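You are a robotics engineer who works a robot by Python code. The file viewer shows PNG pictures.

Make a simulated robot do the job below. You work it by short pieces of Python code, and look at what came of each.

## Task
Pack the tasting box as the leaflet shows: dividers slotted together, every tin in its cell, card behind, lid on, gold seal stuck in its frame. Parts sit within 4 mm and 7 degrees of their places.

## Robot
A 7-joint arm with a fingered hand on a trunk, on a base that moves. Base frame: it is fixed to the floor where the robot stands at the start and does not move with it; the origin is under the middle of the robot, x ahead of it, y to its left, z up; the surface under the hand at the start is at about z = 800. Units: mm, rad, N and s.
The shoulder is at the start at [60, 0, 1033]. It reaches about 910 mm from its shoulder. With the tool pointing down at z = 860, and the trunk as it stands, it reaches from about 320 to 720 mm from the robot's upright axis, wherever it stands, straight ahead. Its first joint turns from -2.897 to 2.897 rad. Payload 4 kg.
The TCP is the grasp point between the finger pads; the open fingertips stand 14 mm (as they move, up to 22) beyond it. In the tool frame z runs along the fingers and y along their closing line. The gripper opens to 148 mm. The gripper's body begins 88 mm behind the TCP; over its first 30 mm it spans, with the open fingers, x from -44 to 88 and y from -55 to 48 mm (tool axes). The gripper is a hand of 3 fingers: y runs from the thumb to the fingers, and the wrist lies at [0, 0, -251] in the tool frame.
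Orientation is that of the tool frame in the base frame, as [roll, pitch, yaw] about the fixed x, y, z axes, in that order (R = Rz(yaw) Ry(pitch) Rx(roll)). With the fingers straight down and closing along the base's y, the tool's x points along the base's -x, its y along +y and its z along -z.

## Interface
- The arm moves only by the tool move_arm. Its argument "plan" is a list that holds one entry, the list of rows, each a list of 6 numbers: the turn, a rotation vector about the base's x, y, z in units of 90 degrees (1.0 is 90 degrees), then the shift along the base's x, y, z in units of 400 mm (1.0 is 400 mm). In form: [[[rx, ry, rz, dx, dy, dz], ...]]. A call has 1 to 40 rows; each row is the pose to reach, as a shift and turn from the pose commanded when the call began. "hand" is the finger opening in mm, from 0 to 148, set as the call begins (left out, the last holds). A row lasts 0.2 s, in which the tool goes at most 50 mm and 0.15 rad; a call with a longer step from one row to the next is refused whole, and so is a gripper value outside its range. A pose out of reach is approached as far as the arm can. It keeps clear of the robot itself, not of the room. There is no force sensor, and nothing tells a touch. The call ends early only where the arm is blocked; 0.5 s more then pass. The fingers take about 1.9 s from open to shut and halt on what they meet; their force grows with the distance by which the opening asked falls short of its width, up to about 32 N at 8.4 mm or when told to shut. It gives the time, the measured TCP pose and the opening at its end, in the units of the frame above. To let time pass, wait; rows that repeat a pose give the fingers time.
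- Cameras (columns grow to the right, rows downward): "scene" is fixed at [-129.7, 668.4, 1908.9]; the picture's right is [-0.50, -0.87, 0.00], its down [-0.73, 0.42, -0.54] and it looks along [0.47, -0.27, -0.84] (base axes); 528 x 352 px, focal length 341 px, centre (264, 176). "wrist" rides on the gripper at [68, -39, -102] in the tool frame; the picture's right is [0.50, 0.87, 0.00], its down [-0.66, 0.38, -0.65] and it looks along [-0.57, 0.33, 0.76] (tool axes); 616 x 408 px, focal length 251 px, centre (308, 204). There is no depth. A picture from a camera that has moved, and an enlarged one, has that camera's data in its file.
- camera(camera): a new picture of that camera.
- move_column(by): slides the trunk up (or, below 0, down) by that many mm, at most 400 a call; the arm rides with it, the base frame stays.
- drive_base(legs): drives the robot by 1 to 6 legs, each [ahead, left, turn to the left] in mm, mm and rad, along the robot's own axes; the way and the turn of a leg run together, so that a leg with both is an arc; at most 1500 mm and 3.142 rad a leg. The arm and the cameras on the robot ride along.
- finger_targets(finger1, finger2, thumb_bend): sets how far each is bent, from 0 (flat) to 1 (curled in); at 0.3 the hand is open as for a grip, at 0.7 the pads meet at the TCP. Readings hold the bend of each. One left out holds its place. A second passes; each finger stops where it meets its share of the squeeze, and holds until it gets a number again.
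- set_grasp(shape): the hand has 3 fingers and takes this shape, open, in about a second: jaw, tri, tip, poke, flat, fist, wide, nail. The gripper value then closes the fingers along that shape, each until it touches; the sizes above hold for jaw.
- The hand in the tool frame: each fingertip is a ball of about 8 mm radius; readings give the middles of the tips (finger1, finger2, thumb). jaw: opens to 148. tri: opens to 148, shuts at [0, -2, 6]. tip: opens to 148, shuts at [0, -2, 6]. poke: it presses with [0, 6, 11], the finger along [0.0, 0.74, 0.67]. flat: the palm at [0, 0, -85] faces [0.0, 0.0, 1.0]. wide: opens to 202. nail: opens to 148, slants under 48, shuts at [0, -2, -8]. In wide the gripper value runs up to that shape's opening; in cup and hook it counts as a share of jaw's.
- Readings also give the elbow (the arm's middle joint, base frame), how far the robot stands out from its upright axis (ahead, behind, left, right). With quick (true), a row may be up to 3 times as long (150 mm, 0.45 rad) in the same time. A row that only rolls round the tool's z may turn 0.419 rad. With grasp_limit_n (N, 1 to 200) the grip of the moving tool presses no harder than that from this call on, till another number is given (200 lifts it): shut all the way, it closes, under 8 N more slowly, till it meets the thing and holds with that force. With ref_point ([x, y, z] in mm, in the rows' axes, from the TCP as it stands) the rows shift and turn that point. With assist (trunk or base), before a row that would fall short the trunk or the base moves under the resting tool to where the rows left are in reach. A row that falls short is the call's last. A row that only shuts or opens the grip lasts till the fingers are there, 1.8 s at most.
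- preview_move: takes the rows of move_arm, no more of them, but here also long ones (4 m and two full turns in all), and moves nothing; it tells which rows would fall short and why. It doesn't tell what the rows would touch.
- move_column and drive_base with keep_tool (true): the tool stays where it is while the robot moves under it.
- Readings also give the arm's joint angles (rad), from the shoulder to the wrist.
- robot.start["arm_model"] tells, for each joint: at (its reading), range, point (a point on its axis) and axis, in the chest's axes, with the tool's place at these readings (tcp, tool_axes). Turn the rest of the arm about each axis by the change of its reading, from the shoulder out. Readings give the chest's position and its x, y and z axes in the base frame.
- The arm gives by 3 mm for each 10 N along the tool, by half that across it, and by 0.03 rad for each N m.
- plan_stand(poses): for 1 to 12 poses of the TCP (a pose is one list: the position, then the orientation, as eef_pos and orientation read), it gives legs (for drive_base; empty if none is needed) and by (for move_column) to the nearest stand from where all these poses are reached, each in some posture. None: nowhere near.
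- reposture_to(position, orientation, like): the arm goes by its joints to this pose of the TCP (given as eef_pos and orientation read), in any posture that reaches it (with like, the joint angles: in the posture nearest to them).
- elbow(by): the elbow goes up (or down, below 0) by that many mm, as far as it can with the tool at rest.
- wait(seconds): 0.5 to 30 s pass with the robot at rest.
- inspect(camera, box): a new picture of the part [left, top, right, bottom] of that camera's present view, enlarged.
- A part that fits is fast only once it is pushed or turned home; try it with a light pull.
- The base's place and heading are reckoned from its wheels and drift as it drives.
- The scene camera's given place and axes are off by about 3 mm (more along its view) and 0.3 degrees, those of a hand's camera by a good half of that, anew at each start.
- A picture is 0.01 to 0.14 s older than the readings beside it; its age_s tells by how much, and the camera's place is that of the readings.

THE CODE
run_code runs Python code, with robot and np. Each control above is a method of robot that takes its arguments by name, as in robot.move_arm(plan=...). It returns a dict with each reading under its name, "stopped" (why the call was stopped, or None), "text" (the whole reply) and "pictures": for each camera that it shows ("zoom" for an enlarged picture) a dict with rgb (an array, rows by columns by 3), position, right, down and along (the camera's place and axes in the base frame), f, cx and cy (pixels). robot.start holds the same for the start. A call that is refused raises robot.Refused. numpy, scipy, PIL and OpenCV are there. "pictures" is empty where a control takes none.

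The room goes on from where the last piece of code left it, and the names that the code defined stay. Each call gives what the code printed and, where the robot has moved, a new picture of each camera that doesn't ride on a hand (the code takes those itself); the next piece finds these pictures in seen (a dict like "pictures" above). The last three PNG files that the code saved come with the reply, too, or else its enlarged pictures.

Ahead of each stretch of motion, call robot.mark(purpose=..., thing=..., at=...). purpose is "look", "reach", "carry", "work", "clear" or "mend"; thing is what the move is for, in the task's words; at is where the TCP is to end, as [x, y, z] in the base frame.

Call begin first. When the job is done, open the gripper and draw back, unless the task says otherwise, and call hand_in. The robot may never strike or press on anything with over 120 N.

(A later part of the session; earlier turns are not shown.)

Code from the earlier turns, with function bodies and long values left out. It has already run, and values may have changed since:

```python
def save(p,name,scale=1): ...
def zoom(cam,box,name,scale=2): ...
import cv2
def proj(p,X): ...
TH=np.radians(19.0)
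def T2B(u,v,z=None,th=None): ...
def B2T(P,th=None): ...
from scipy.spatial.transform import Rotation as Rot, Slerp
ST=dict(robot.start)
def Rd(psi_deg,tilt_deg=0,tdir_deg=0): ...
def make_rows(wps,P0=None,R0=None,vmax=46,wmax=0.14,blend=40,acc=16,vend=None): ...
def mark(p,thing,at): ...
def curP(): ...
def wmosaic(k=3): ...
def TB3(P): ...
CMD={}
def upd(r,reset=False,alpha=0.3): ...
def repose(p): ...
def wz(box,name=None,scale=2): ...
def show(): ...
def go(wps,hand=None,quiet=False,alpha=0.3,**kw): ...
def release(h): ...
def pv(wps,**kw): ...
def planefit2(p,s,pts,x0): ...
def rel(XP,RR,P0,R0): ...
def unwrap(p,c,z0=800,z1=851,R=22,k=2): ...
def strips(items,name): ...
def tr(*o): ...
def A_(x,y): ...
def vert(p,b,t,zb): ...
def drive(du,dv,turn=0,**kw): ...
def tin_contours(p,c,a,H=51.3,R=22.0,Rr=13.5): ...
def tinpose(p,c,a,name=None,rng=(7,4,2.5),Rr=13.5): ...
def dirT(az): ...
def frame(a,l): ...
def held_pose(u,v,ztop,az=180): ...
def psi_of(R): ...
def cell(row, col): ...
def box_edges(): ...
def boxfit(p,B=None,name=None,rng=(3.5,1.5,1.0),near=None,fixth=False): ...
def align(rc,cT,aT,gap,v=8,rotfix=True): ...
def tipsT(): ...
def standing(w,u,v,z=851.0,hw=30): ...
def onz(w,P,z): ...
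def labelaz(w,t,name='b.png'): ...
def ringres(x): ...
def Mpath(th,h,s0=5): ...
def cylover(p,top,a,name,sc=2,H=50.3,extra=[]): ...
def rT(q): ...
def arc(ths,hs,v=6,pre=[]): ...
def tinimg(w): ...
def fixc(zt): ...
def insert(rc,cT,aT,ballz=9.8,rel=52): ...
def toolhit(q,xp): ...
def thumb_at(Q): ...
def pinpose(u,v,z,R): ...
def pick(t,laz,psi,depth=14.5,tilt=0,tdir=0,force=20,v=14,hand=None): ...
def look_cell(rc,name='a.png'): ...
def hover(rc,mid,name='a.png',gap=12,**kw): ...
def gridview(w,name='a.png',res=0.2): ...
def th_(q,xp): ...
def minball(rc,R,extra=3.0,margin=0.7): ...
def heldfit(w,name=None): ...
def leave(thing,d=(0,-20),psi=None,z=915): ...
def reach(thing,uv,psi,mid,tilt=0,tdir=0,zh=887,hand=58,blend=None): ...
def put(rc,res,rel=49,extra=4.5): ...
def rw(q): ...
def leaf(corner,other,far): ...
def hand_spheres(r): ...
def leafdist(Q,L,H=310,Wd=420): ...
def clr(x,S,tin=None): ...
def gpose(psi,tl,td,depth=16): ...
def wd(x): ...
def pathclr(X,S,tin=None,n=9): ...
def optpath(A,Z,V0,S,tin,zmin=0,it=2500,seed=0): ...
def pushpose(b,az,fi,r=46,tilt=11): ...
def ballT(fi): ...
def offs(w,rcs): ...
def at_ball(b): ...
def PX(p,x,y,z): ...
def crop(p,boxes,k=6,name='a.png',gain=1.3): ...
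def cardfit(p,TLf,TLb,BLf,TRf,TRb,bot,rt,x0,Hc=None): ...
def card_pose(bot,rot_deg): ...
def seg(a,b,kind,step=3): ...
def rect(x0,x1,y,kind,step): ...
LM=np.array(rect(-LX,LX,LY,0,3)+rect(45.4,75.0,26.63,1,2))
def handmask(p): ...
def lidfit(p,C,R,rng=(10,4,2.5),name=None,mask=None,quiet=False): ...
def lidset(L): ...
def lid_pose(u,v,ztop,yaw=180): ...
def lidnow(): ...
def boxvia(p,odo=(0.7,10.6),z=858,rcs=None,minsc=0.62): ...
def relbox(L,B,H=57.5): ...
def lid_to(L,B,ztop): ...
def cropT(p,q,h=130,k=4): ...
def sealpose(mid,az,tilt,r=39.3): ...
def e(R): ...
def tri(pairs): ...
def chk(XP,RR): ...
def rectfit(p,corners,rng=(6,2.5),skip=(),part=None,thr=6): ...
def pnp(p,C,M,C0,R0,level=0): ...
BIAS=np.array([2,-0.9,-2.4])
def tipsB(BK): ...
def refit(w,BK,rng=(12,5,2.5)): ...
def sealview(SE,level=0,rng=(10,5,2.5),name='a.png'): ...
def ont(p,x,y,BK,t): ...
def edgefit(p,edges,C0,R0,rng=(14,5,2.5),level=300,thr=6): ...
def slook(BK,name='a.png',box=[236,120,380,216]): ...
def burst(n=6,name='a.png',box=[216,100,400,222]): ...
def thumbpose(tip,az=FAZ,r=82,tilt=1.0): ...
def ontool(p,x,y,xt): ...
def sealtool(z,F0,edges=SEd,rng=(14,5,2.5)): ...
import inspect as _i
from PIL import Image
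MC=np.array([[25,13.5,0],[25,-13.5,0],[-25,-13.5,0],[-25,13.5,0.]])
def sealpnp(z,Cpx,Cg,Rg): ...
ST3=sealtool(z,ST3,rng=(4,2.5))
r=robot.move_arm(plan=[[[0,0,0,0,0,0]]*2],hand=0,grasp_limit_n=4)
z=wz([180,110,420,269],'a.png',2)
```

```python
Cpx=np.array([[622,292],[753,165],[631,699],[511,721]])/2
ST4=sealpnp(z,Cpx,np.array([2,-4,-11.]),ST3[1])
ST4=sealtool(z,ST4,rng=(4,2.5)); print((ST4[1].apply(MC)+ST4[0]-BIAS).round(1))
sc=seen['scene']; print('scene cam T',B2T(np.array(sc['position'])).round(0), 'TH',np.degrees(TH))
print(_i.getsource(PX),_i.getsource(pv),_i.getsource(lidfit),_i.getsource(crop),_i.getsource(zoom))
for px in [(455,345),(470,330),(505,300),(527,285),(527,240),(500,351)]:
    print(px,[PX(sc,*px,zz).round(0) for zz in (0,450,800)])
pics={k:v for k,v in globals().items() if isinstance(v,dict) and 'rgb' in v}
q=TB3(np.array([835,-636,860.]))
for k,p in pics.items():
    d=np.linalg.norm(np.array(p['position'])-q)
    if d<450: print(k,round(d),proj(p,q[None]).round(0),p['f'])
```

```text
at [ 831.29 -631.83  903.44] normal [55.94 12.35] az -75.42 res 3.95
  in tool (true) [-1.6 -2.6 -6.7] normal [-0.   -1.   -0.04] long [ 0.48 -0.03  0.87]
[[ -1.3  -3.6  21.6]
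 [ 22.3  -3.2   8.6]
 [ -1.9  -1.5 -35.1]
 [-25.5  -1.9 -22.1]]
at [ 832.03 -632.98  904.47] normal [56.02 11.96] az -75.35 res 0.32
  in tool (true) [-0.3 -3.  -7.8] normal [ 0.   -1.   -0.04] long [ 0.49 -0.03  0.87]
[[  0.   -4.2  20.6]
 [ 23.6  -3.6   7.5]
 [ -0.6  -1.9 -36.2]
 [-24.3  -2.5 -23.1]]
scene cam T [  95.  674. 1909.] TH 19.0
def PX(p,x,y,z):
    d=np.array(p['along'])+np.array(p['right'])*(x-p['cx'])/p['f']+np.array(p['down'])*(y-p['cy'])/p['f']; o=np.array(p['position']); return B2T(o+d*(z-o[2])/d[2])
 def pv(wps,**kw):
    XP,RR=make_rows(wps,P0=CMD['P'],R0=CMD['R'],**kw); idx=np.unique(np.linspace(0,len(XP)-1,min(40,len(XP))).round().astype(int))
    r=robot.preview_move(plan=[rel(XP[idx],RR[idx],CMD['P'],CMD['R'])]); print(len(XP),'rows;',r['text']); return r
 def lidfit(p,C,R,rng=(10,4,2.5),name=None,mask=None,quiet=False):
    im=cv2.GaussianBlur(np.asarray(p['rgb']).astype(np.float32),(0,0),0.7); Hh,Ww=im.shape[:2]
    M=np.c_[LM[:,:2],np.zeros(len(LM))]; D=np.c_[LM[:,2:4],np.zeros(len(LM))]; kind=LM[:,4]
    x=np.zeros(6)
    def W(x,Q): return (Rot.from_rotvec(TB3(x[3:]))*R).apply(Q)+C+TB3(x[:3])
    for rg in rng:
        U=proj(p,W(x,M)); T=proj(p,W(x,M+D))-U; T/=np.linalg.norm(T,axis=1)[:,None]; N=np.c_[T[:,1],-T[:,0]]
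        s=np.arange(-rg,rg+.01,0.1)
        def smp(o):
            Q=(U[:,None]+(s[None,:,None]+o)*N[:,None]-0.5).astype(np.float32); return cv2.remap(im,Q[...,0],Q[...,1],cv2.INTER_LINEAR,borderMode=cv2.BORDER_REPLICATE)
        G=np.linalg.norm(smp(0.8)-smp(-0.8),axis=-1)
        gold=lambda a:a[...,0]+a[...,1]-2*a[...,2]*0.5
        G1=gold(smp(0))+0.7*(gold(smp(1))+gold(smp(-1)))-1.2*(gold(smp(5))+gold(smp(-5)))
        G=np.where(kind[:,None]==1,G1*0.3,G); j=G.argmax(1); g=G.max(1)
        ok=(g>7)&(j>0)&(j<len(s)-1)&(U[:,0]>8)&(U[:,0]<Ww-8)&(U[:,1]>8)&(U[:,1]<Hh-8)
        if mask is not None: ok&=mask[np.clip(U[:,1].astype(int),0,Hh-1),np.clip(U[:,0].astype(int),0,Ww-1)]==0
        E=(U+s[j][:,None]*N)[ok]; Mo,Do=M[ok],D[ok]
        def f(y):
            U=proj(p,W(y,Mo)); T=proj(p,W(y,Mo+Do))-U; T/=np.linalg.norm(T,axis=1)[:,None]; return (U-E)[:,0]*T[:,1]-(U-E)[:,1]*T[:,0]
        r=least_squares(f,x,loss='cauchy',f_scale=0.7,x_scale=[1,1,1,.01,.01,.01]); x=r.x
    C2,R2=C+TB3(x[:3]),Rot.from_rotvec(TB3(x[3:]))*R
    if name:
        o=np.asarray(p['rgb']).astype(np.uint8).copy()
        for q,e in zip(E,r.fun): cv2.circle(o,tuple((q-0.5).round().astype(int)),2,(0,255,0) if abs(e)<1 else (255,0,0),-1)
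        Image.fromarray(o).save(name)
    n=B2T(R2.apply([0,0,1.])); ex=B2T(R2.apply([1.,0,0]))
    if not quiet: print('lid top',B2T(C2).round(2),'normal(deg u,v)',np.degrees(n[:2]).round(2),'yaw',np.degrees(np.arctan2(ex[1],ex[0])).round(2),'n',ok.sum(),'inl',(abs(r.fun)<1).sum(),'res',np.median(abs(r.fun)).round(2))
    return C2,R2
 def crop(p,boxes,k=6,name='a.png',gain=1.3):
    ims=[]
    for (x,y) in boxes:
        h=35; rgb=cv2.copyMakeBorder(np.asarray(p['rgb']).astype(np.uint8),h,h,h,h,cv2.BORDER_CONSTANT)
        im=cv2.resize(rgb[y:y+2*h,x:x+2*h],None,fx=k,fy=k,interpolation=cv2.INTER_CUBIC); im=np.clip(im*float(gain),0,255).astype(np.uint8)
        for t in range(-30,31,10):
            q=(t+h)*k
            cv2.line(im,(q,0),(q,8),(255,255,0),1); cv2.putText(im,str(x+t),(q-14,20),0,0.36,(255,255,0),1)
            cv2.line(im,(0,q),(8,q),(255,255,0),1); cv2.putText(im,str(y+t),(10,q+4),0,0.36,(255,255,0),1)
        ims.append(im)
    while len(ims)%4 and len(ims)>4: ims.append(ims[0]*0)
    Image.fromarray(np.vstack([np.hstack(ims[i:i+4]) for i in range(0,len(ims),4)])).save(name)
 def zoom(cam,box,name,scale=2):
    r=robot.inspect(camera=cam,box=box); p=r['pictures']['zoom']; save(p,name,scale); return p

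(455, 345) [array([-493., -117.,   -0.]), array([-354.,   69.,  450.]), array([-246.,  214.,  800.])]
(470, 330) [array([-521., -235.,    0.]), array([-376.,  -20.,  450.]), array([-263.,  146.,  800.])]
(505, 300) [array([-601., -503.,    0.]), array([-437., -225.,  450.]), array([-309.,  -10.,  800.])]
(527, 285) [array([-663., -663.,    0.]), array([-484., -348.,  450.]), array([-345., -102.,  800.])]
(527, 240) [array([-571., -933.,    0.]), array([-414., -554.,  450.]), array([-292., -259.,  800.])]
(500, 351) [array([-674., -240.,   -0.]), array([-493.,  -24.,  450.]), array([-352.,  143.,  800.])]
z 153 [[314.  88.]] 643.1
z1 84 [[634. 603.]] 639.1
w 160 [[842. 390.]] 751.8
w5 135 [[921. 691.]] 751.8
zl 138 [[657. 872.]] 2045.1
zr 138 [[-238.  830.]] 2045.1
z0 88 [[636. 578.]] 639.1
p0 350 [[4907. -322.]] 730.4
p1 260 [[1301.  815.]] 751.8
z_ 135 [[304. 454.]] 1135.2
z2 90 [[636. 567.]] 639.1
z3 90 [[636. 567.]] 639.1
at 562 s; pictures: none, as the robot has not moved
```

```python
p=zoom('scene',[380,240,528,339],'a.png',2)
p2=zoom('scene',[130,165,240,250],'b.png',2)
ims=[np.asarray(pics[k]['rgb']).astype(np.uint8) for k in ('z_','p1','p0','w')]
Image.fromarray(np.vstack([np.hstack(ims[:2]),np.hstack(ims[2:])])).save('c.png')
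```

```text
Traceback (most recent call last):
  File "code265", line 4, in <module>
    Image.fromarray(np.vstack([np.hstack(ims[:2]),np.hstack(ims[2:])])).save('c.png')
                               ~~~~~~~~~^^^^^^^^^
ValueError: all the input array dimensions except for the concatenation axis must match exactly, but along dimension 0, the array at index 0 has size 408 and the array at index 1 has size 1224
at 562 s; pictures: a.png, b.png
```

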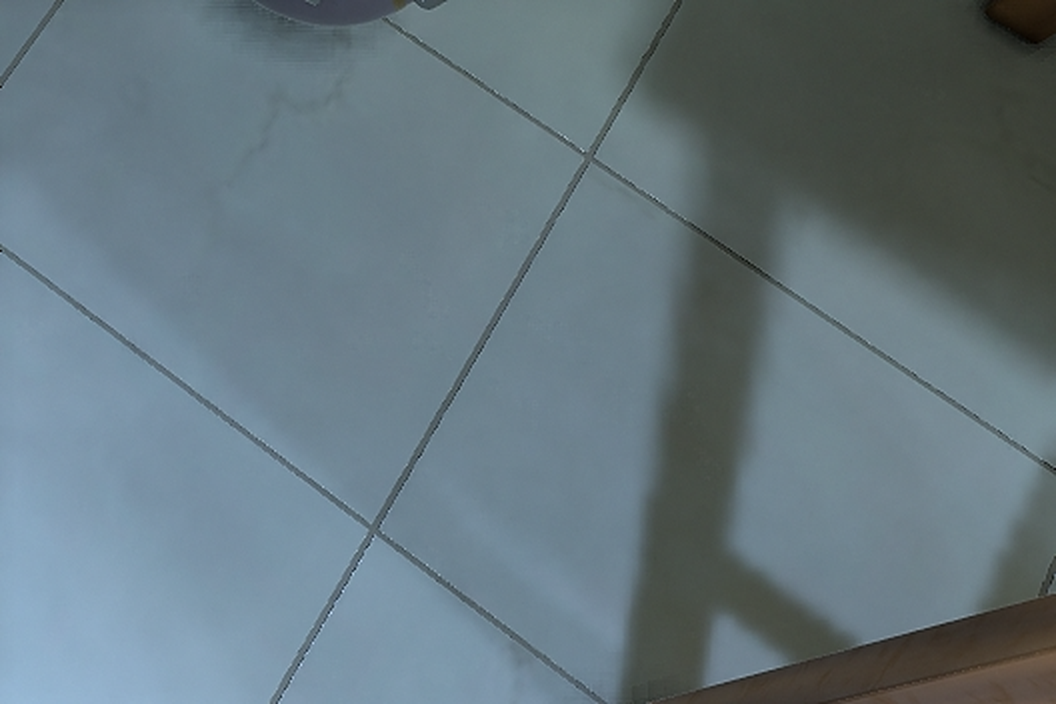

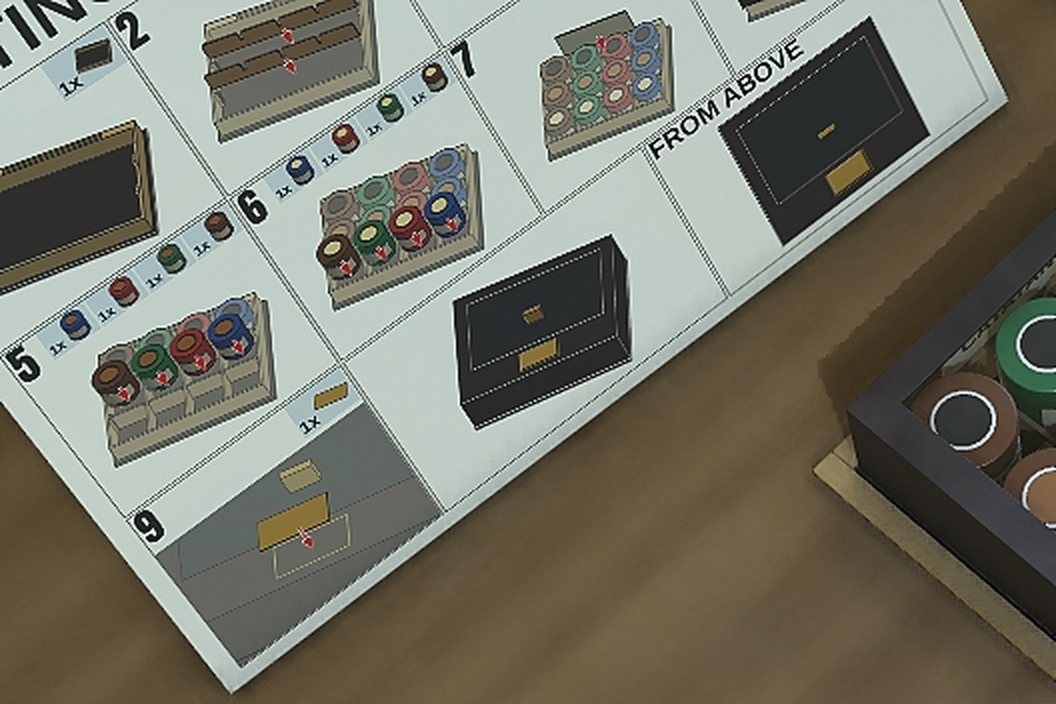

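```python
ims=[cv2.resize(np.asarray(pics[k]['rgb']).astype(np.uint8),(616,408)) for k in ('z_','p1','p0','w')]
Image.fromarray(np.vstack([np.hstack(ims[:2]),np.hstack(ims[2:])])).save('c.png')
S=hand_spheres(12); S=np.vstack([S,[[0,-4,18,4],[22,-3,7,4]]])
W=[(TB3(np.array([822,-650,950.])),Rd(-165),30),(TB3(np.array([720,-690,1040.])),Rd(-120)),(TB3(np.array([590,-640,1070.])),Rd(-20)),(TB3(np.array([570,-560,1070.])),Rd(70,10,100)),(TB3(np.array([570,-500,1070.])),Rd(105,25,110))]
XP,RR=make_rows(W,P0=CMD['P'],R0=CMD['R']); c=chk(XP,RR); print(len(XP)); print(np.c_[B2T(XP),c].round(0)[::2]); r=pv(W)
```

```text
39
[[ 827. -636.  905.   32.   20.  883.]
 [ 814. -652.  952.   43.   30.  930.]
 [ 785. -664.  982.   62.   46.  960.]
 [ 750. -678. 1014.   72.   74.  992.]
 [ 715. -683. 1037.   96.  106. 1015.]
 [ 696. -680. 1045.  111.  129. 1023.]
 [ 676. -673. 1050.  111.  159. 1028.]
 [ 655. -665. 1055.  128.  194. 1033.]
 [ 635. -657. 1060.  148.  225. 1038.]
 [ 615. -649. 1064.  157.  248. 1042.]
 [ 599. -637. 1067.  169.  270. 1045.]
 [ 591. -626. 1069.  183.  285. 1047.]
 [ 585. -614. 1070.  190.  292. 1048.]
 [ 580. -601. 1070.  190.  290. 1048.]
 [ 577. -587. 1070.  184.  286. 1048.]
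 [ 574. -574. 1070.  179.  285. 1048.]
 [ 572. -561. 1070.  179.  287. 1048.]
 [ 570. -534. 1070.  184.  291. 1048.]
 [ 570. -510. 1070.  188.  280. 1048.]
 [ 570. -500. 1070.  190.  273. 1048.]]
39 rows; every row is in reach
fingertips at the last pose, as now bent (base frame): [[699.0, -289.0, 1079.0], [709.0, -282.0, 1079.0], [711.0, -296.0, 1073.0]]
at 562 s; pictures: scene, c.png
```

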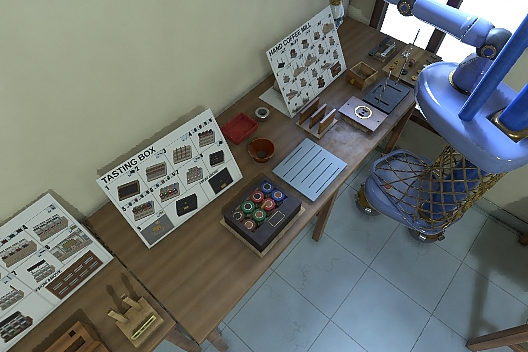

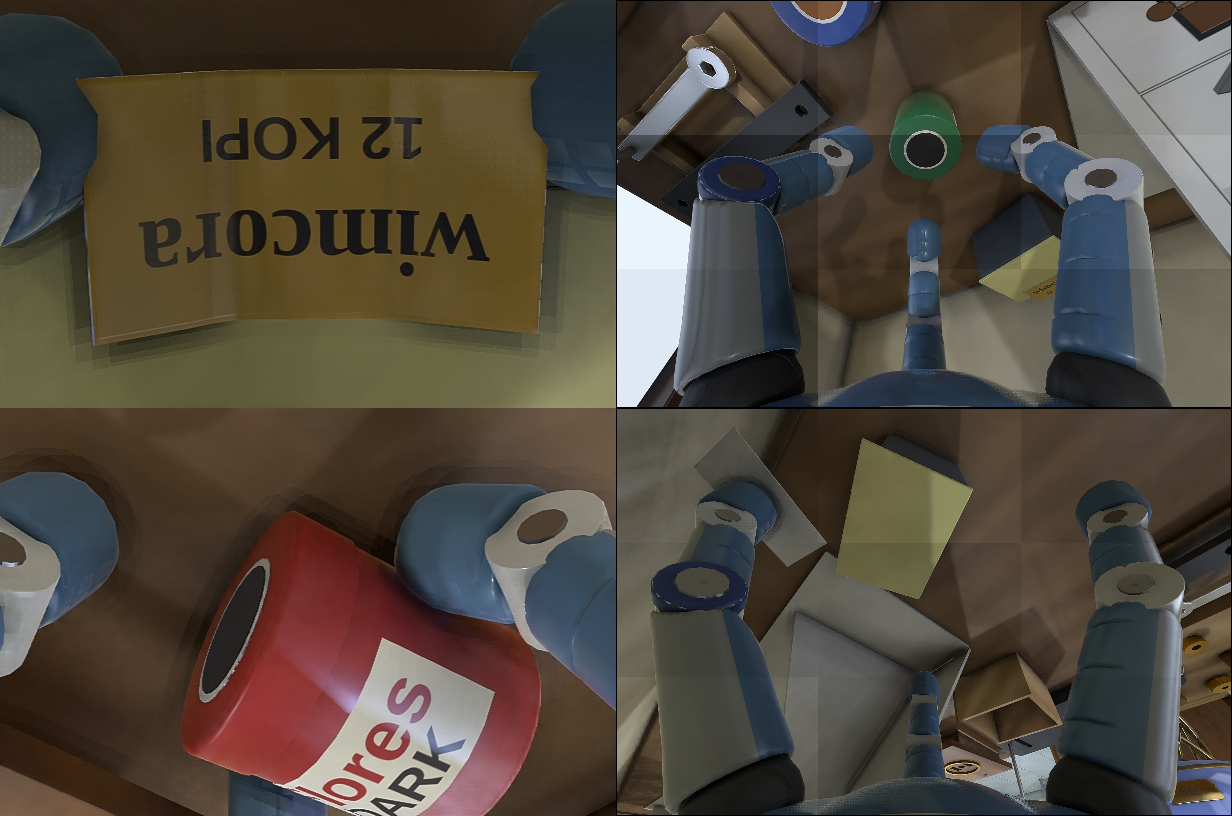

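```python
W=[(TB3(np.array([820,-650,950.])),Rd(-165),30),(TB3(np.array([720,-680,1040.])),Rd(-120)),(TB3(np.array([590,-590,1065.])),Rd(-20))]
mark('carry','gold seal',W[-1][0])
r=go(W)
z=wz([180,110,420,269],'a.png',1); print(r['opening'],r['fingertips'],r['stands out'])
```

```text
t 567.2 T [ 593.2 -589.8 1064.6] err [ 4.   0.3 -0.5] psi -20.06 zaxisT [-0.    -0.001 -1.   ] open 0.3 q [0.103, 0.344, 0.618, 1.852, -0.23, 1.016, 0.607] stop None
0.3 [[5.8, 4.0, -8.2], [-6.9, 4.4, -8.2], [0.0, -9.2, -8.9]] [504.0, 334.0, 340.0, 311.0]
at 567 s; pictures: scene, a.png
```

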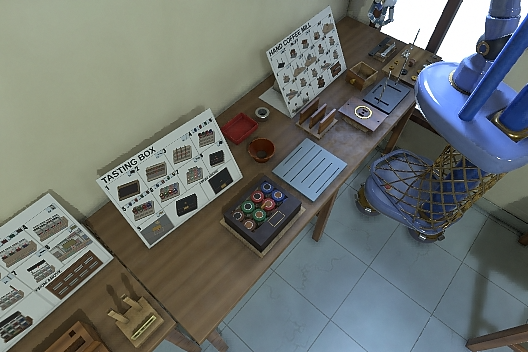

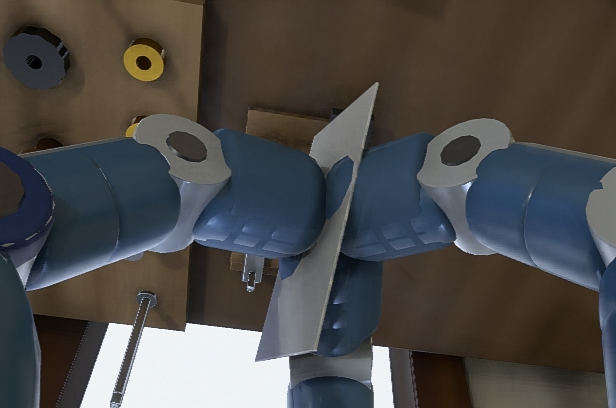

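```python
x,y,h=ST['robot x, y, heading']; c,s=np.cos(h),np.sin(h)
def legT(du,dv): d=T2B(du,dv); return [float(c*d[0]+s*d[1]),float(-s*d[0]+c*d[1]),0.0]
mark('carry','gold seal',curP()+T2B(-125,560,0))
r=robot.drive_base(legs=[legT(-125,20),legT(0,540)]); upd(r,reset=True); print(r['stopped'],B2T(np.array([*ST['robot x, y, heading'][:2],0])),ST['robot x, y, heading']); show()
z=wz([180,110,420,269],'a.png',1); print(r['opening'],r['fingertips'])
```

```text
None [-16.25931946 -38.92729802   0.        ] [-2.7, -42.1, -0.023]
t 572.8 T [ 462.8  -36.4 1064.5] err [0. 0. 0.] psi -20.15 zaxisT [-0.0018 -0.0008 -1.    ] open 0.3 q [0.103, 0.344, 0.616, 1.854, -0.23, 1.016, 0.607] stop None
0.3 [[5.8, 4.0, -8.2], [-6.9, 4.4, -8.2], [0.0, -9.2, -8.9]]
at 573 s; pictures: scene, a.png
```

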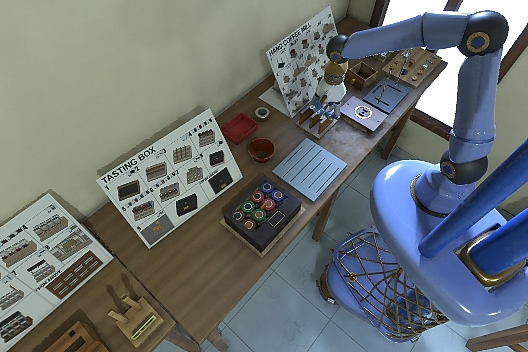

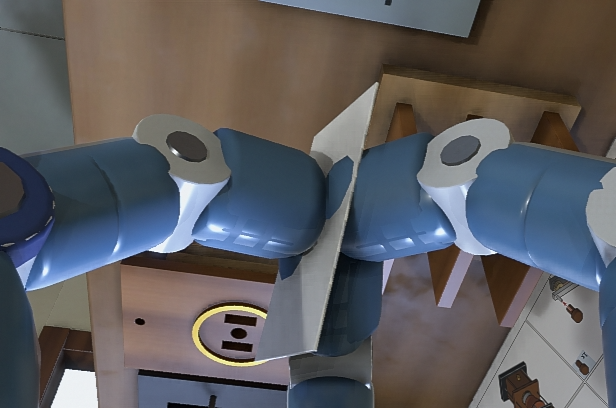

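```python
W=[(TB3(np.array([440,80,1050.])),Rd(45,10,120)),(TB3(np.array([410,200,1010.])),Rd(108,25,120))]
pv(W)
mark('carry','gold seal',W[-1][0])
r=go(W)
sc=robot.camera(camera='scene')['pictures']['scene']; q=proj(sc,curP()[None])[0]; print(q)
p=robot.inspect(camera='scene',box=[int(q[0]-30),int(q[1]-20),int(q[0]+30),int(q[1]+20)])['pictures']['zoom']; save(p,'a.png',2)
```

```text
19 rows; every row is in reach
fingertips at the last pose, as now bent (base frame): [[317.0, 319.0, 1019.0], [326.0, 327.0, 1018.0], [328.0, 313.0, 1013.0]]
t 576.8 T [ 407.3  199.8 1010.3] err [-3.5 -0.3  0.3] psi 106.73 zaxisT [-0.2113  0.3686 -0.9053] open 0.3 q [0.098, 0.871, 1.199, 1.819, -0.445, 0.942, -1.047] stop None
[289.01590945 179.15431079]
at 577 s; pictures: scene, a.png
```

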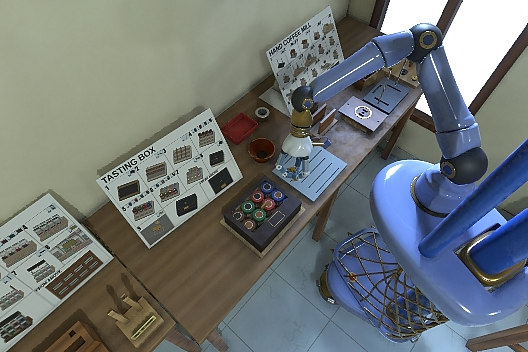

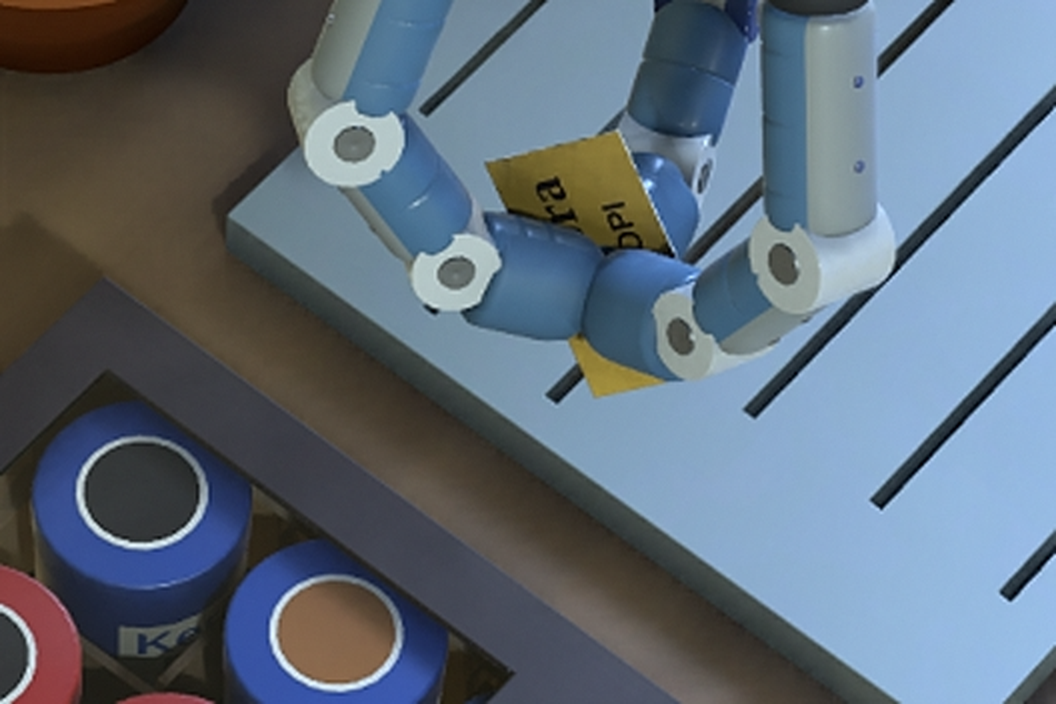

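```python
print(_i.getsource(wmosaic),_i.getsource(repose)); print(LM.shape, LM[:,0].min(),LM[:,0].max())
pA=wmosaic(); save(pA,'a.png',0.7) if False else Image.fromarray(cv2.resize(np.asarray(pA['rgb']).astype(np.uint8),(1232,816),interpolation=cv2.INTER_AREA)).save('a.png')
C0=TB3(np.array([451.4+5,273.2+12,865.])); R0=Rot.from_rotvec([0,0,TH+np.pi])
print(proj(pA,np.array([C0,TB3(np.array([396,285,865.]))]))*1232/pA['rgb'].shape[1])
```

```text
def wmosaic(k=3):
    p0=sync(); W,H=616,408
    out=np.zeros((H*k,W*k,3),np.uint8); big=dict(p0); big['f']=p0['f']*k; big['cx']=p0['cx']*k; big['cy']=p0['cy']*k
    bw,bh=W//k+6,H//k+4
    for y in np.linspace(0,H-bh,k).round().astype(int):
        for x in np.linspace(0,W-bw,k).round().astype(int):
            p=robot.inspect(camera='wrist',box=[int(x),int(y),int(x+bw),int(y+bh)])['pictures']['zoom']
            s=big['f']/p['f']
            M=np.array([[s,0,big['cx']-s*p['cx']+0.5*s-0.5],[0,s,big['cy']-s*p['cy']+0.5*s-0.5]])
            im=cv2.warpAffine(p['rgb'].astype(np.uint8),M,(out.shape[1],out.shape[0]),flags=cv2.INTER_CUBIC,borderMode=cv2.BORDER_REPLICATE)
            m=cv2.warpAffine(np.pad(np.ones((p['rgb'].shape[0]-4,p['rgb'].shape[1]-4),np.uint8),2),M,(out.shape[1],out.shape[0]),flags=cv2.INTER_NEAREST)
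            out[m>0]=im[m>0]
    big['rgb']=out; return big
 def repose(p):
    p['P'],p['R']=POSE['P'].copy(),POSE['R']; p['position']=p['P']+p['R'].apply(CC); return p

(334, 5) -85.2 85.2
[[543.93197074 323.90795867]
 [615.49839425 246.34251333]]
at 577 s; pictures: a.png
```

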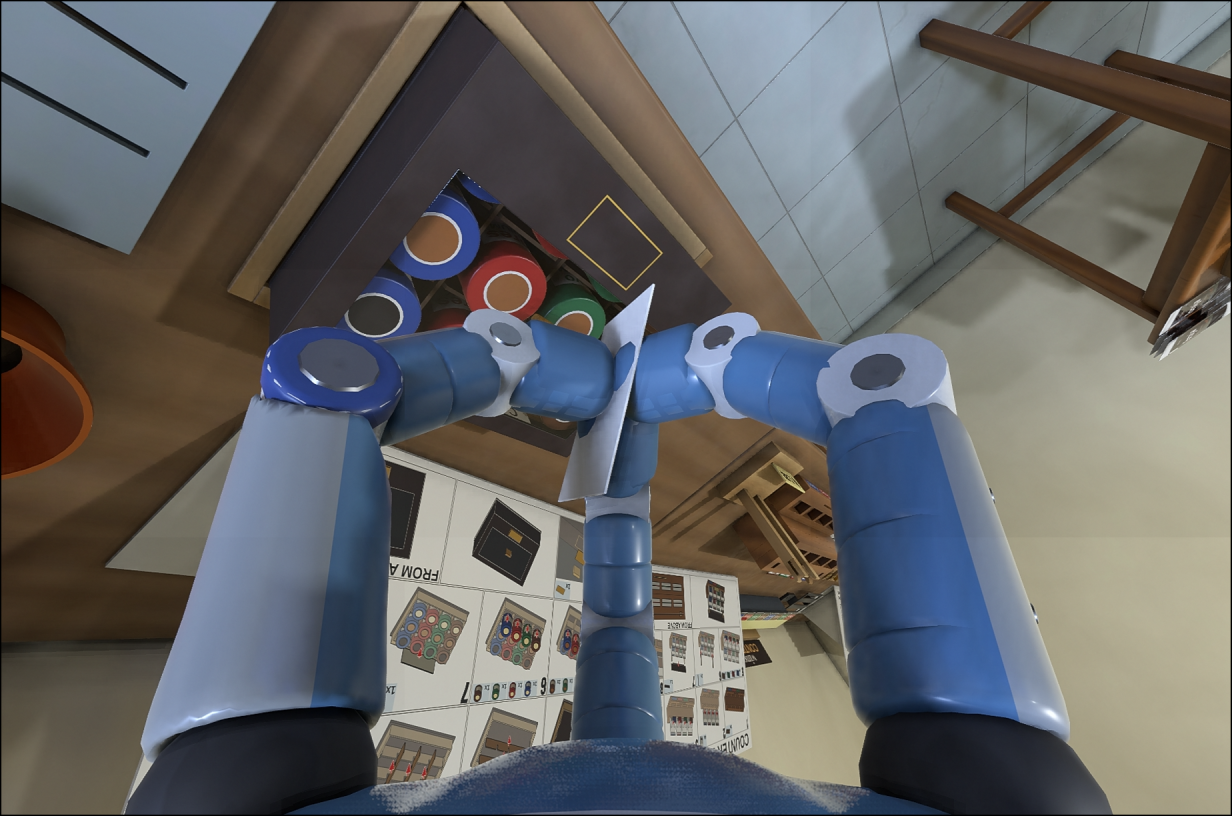

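```python
mask=np.zeros(pA['rgb'].shape[:2],np.uint8); mask[int(305*1.5):]=1
CL,RL=lidfit(pA,C0,R0,rng=(22,8,3),mask=mask,name='a.png')
FC=CL+RL.apply([60.2,0,0]); print('frame',B2T(FC).round(2))
o=np.asarray(Image.open('a.png')); Image.fromarray(o[0:600,350:1250]).save('a.png')
def placeR(STx,beta,yaw=0.0,roll=0.0):
    # seal axes: x long(outer), z glue normal ; world: long=-z, glue normal=-v ; beta turns glue side downward
    ex=np.array([0,0,-1.]); ez=TB3(np.array([0,-1.,0])); Rw=Rot.from_matrix(np.stack([ex,np.cross(ez,ex),ez],1))
    Rw=Rot.from_rotvec([0,0,np.radians(yaw)])*Rot.from_rotvec(TB3(np.array([np.radians(beta),0,0])))*Rot.from_rotvec(TB3(np.array([0,np.radians(roll),0])))*Rw
    return Rw*STx[1].inv(),Rw
def hingepose(STx,du,dv,dz,beta,yaw=0.0,roll=0.0):
    """outer hinge's middle at frame centre+(du,8.5+dv,dz); all in camera terms"""
    R,Rw=placeR(STx,beta,yaw,roll); H=FC+TB3(np.array([du,8.5+dv,dz]))
    return H-R.apply(STx[0]+STx[1].apply([8.5,0,0])),R
P,R=hingepose(ST4,0,16,36,18); print(B2T(P).round(1),B2T(R.as_matrix().T).round(2),'long',B2T(placeR(ST4,18)[1].apply([1,0,0.])).round(2))
r=pv([(P,R)]); P2,R2=hingepose(ST4,0,0,0,0); r=pv([(P,R),(P2,R2)])
```

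```text
lid top [455.12 282.92 868.66] normal(deg u,v) [-0.26  1.23] yaw 179.27 n 197 inl 161 res 0.21
frame [394.92 283.69 868.37]
[401.3 312.2 906.3] [[-0.87  0.15 -0.46]
 [-0.02  0.94  0.34]
 [ 0.49  0.31 -0.82]] long [ 0.    0.31 -0.95]
8 rows; every row is in reach
fingertips at the last pose, as now bent (base frame): [[268.0, 425.0, 911.0], [278.0, 426.0, 917.0], [277.0, 414.0, 910.0]]
11 rows; every row is in reach
fingertips at the last pose, as now bent (base frame): [[272.0, 411.0, 873.0], [282.0, 415.0, 879.0], [282.0, 401.0, 875.0]]
at 577 s; pictures: scene, a.png
```

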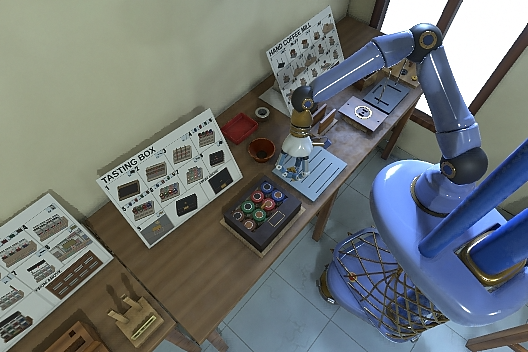

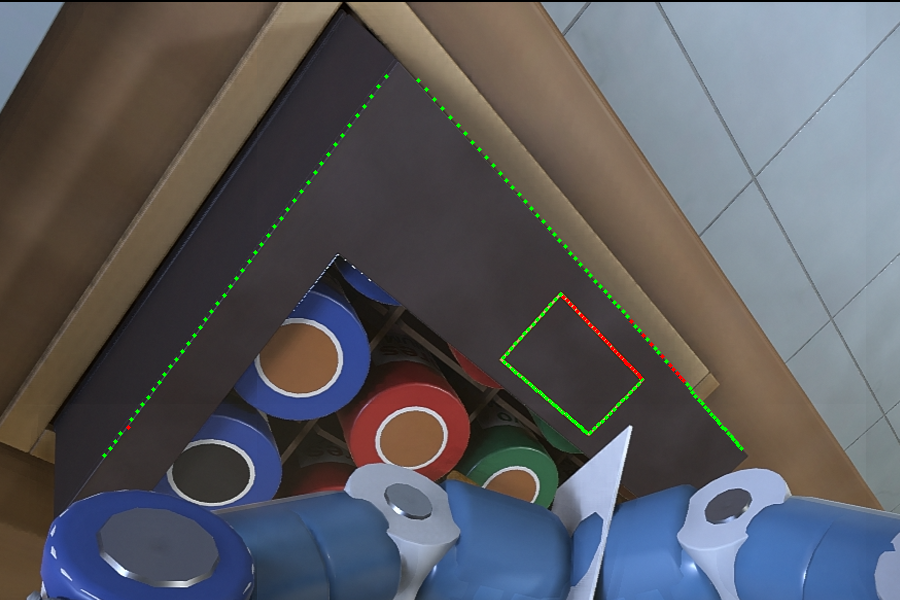

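```python
FC[2]=866
P,R=hingepose(ST4,0,12,38,16)
mark('carry','gold seal',P)
r=go([(P+np.array([0,0,30.])+T2B(3,-12,0),R,40),(P,R,16)],blend=25)
pB=wmosaic(); Image.fromarray(cv2.resize(np.asarray(pB['rgb']).astype(np.uint8),(1232,816),interpolation=cv2.INTER_AREA)).save('a.png')
q=proj(seen['scene'],curP()[None])[0]
p=robot.inspect(camera='scene',box=[int(q[0]-36),int(q[1]-24),int(q[0]+36),int(q[1]+24)])['pictures']['zoom']; save(p,'b.png',2)
```

```text
t 579.4 T [399.1 309.  905. ] err [-2.7  1.  -1. ] psi 91.18 zaxisT [ 0.4838  0.277  -0.8302] open 0.3 q [-1.758, 0.728, -0.602, 2.129, -0.597, -0.195, 0.145] stop None
at 579 s; pictures: scene, a.png, b.png
```

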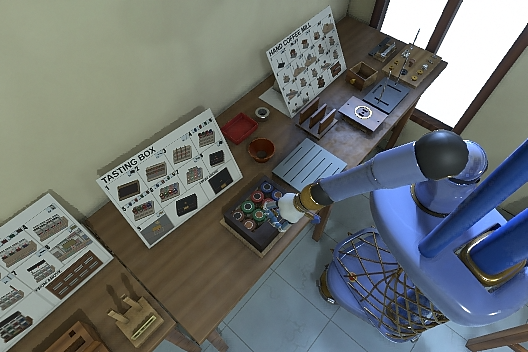

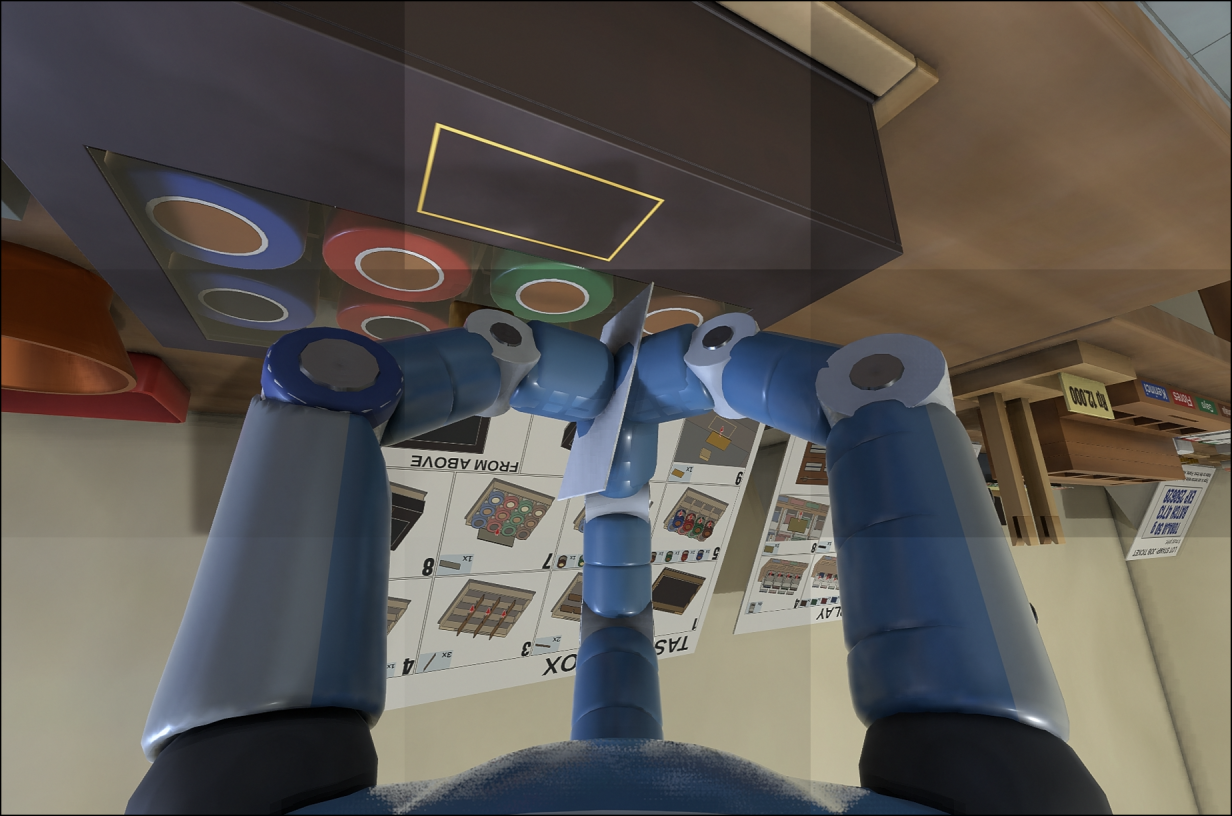

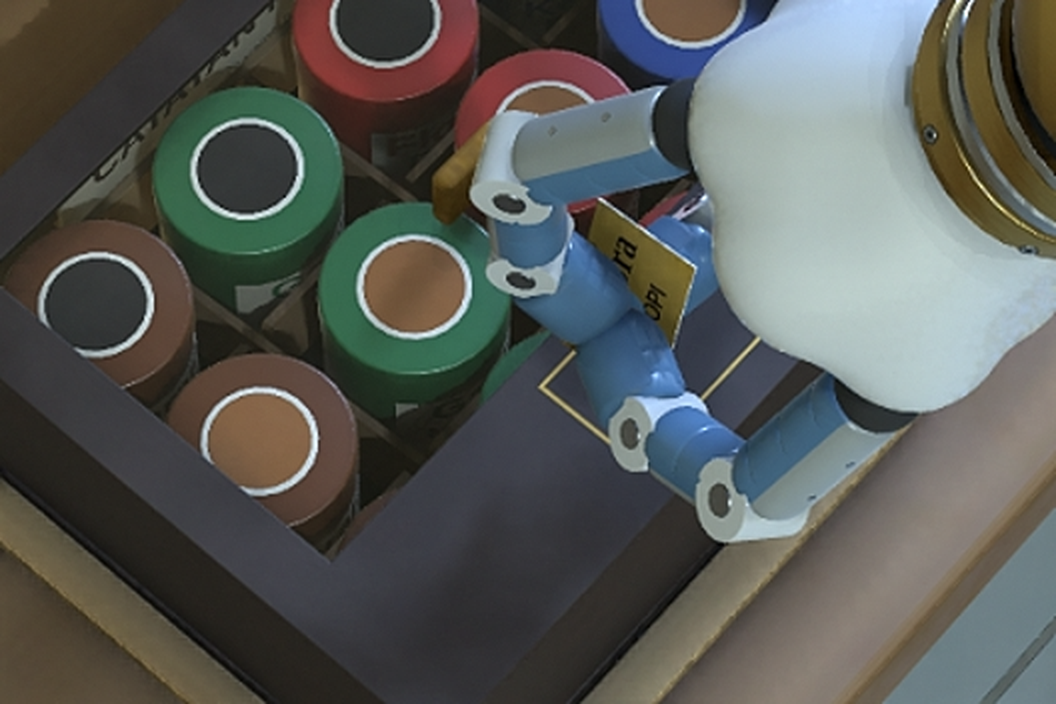

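```python
print(ST['elbow'],B2T(np.array(ST['elbow'])).round(0))
mask=np.zeros(pB['rgb'].shape[:2],np.uint8); mask[int(300*1.5):]=1
CL2,RL2=lidfit(pB,CL-np.array([0,0,2.]),Rot.from_rotvec([0,0,TH+np.pi]),rng=(25,8,3),mask=mask,name='b.png'); print('frame',B2T(CL2+RL2.apply([60.2,0,0])).round(2))
o=np.asarray(Image.open('b.png')); Image.fromarray(o[0:600,300:1500]).save('b.png')
mark('carry','gold seal',curP())
r=robot.move_arm(plan=[[[0,0,0,0,0,0]]*3],hand=27,grasp_limit_n=4); upd(r); print(r['time'],r['opening'],r['fingertips'],r.get('bend'))
z=wz([180,110,420,269],'a.png',2)
```

```text
[36.9, 202.9, 1380.5] [ 101.  180. 1380.]
lid top [454.25 286.29 864.36] normal(deg u,v) [-1.28 -0.38] yaw 179.63 n 140 inl 125 res 0.22
frame [394.07 286.68 863.01]
581.8 27.4 [[19.0, 10.3, -7.3], [-18.4, 11.0, -8.3], [-0.2, -22.0, -7.6]] [0.68, 0.68, 0.56]
at 582 s; pictures: scene, b.png, a.png
```

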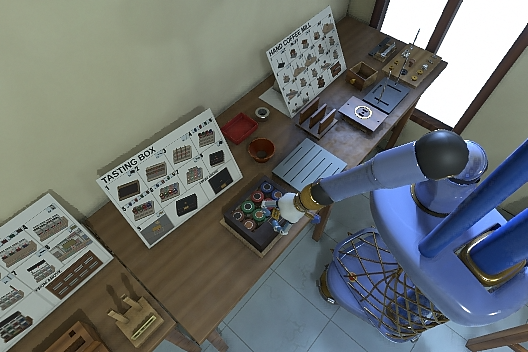

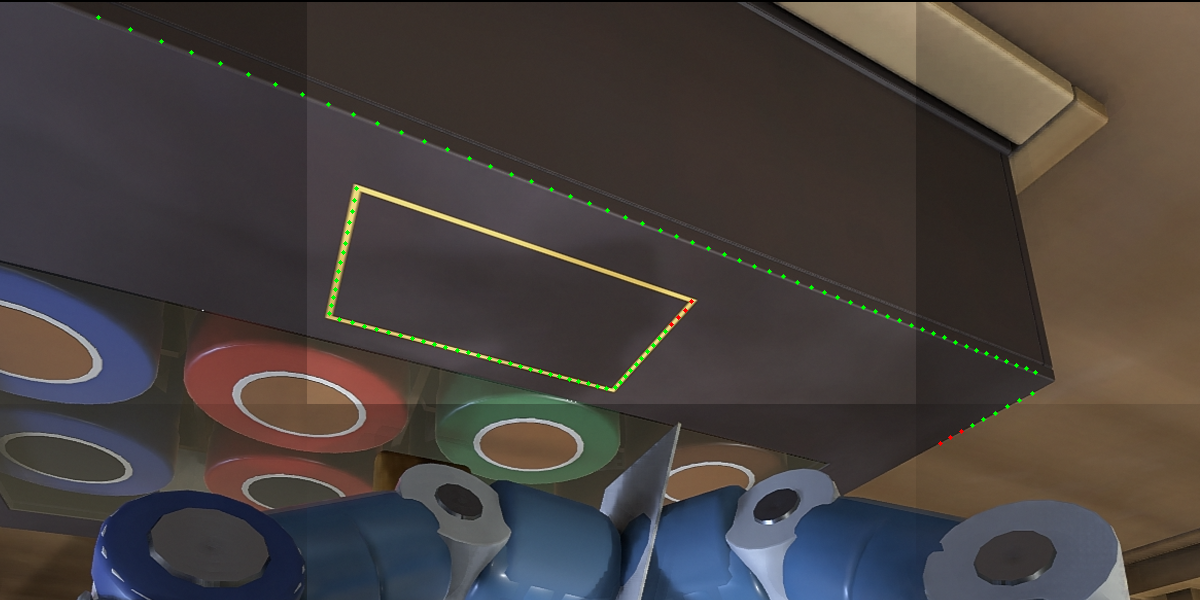

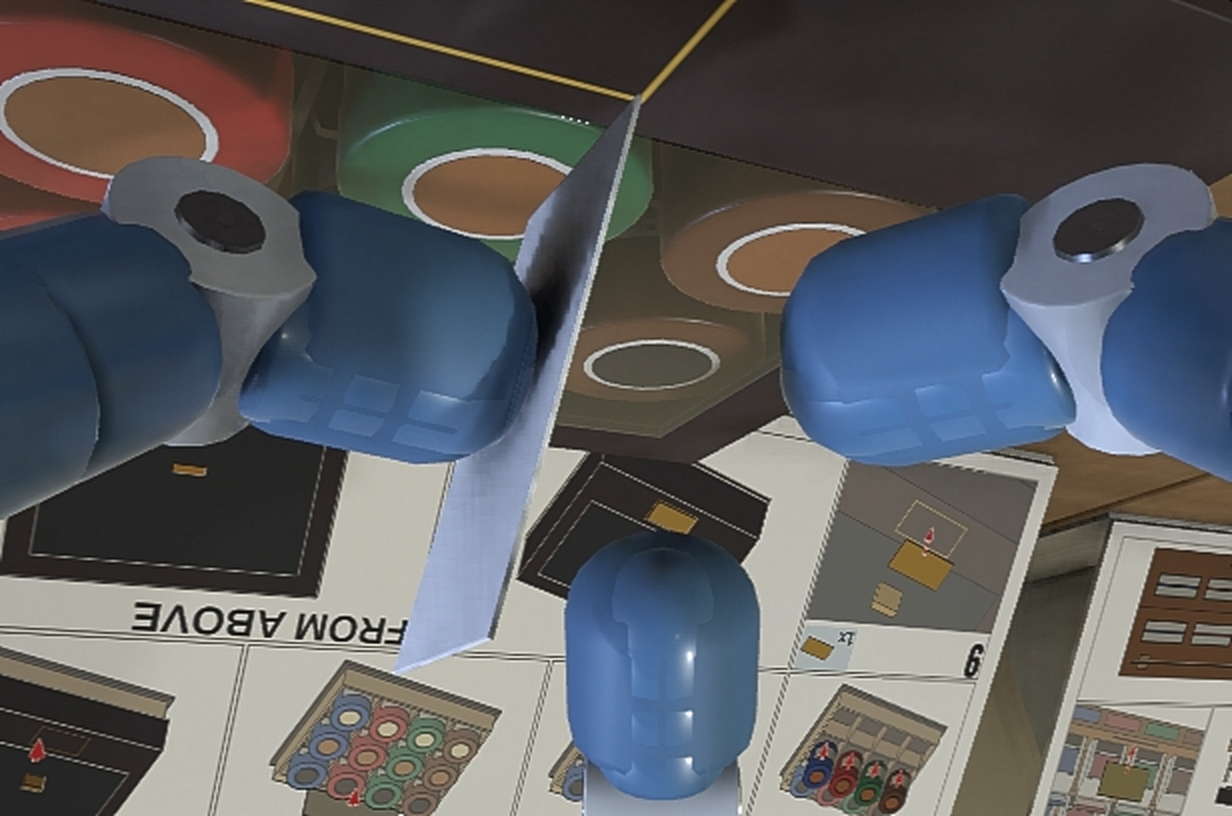

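```python
r=robot.finger_targets(finger1=0.77); upd(r); print(r['time'],r['opening'],r['fingertips'],r.get('bend'))
z=wz([180,100,420,259],'a.png',2)
```

```text
583.0 19.1 [[14.8, 7.4, -7.3], [-18.4, 11.0, -8.3], [0.0, -22.7, -8.4]] [0.7, 0.68, 0.55]
at 583 s; pictures: scene, a.png
```

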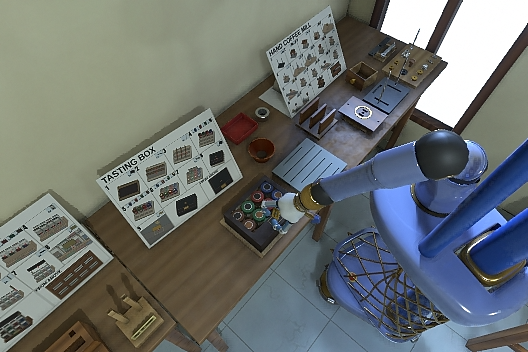

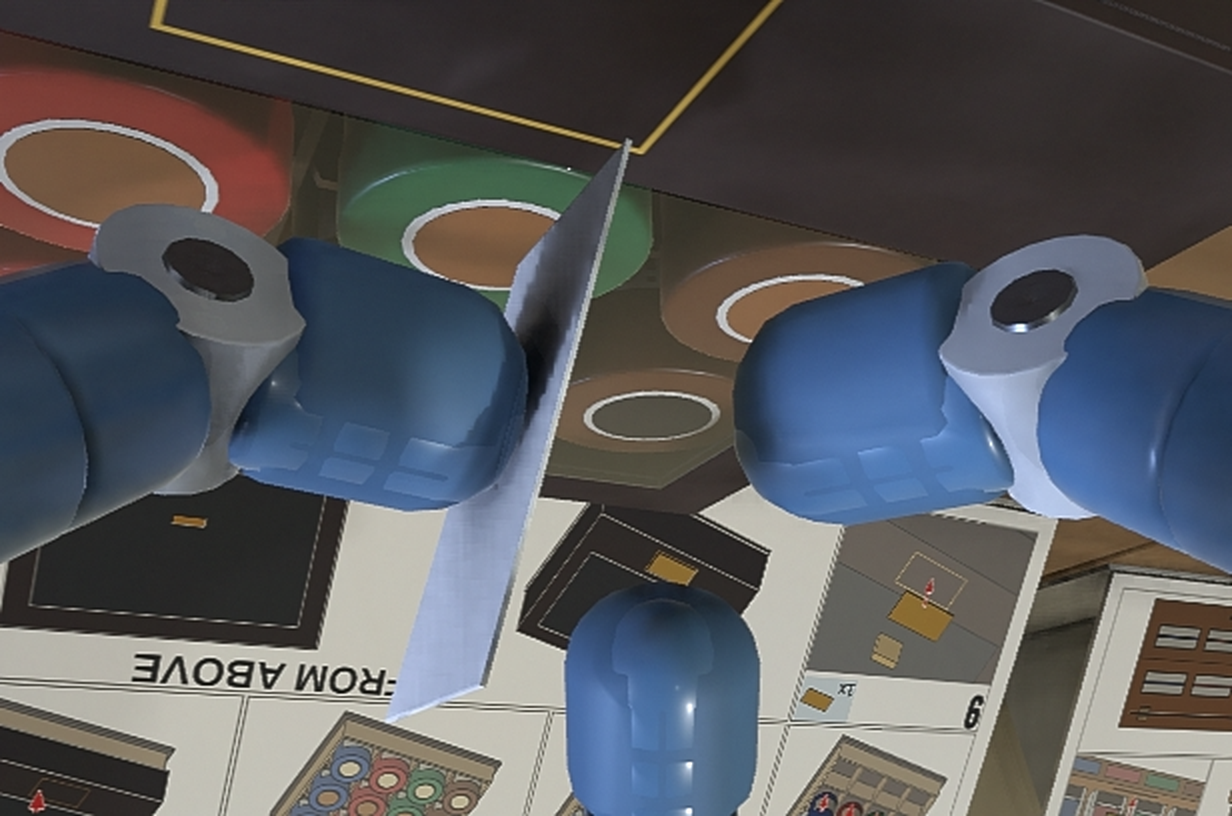

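```python
for i in range(3):
    r=robot.wait(seconds=1); upd(r); print(r['time'],r['opening'],r['fingertips'],r.get('bend'))
z=wz([180,100,420,259],'a.png',2)
```

```text
584.0 15.1 [[10.2, 6.3, -6.4], [-18.4, 11.0, -8.3], [0.0, -22.7, -8.4]] [0.72, 0.68, 0.55]
585.0 11.9 [[5.6, 1.7, -6.3], [-18.4, 11.0, -8.3], [0.0, -22.7, -8.4]] [0.74, 0.68, 0.55]
586.0 9.1 [[1.8, 0.8, -6.1], [-18.4, 11.0, -8.3], [0.0, -22.7, -8.4]] [0.76, 0.68, 0.55]
at 586 s; pictures: scene, a.png
```

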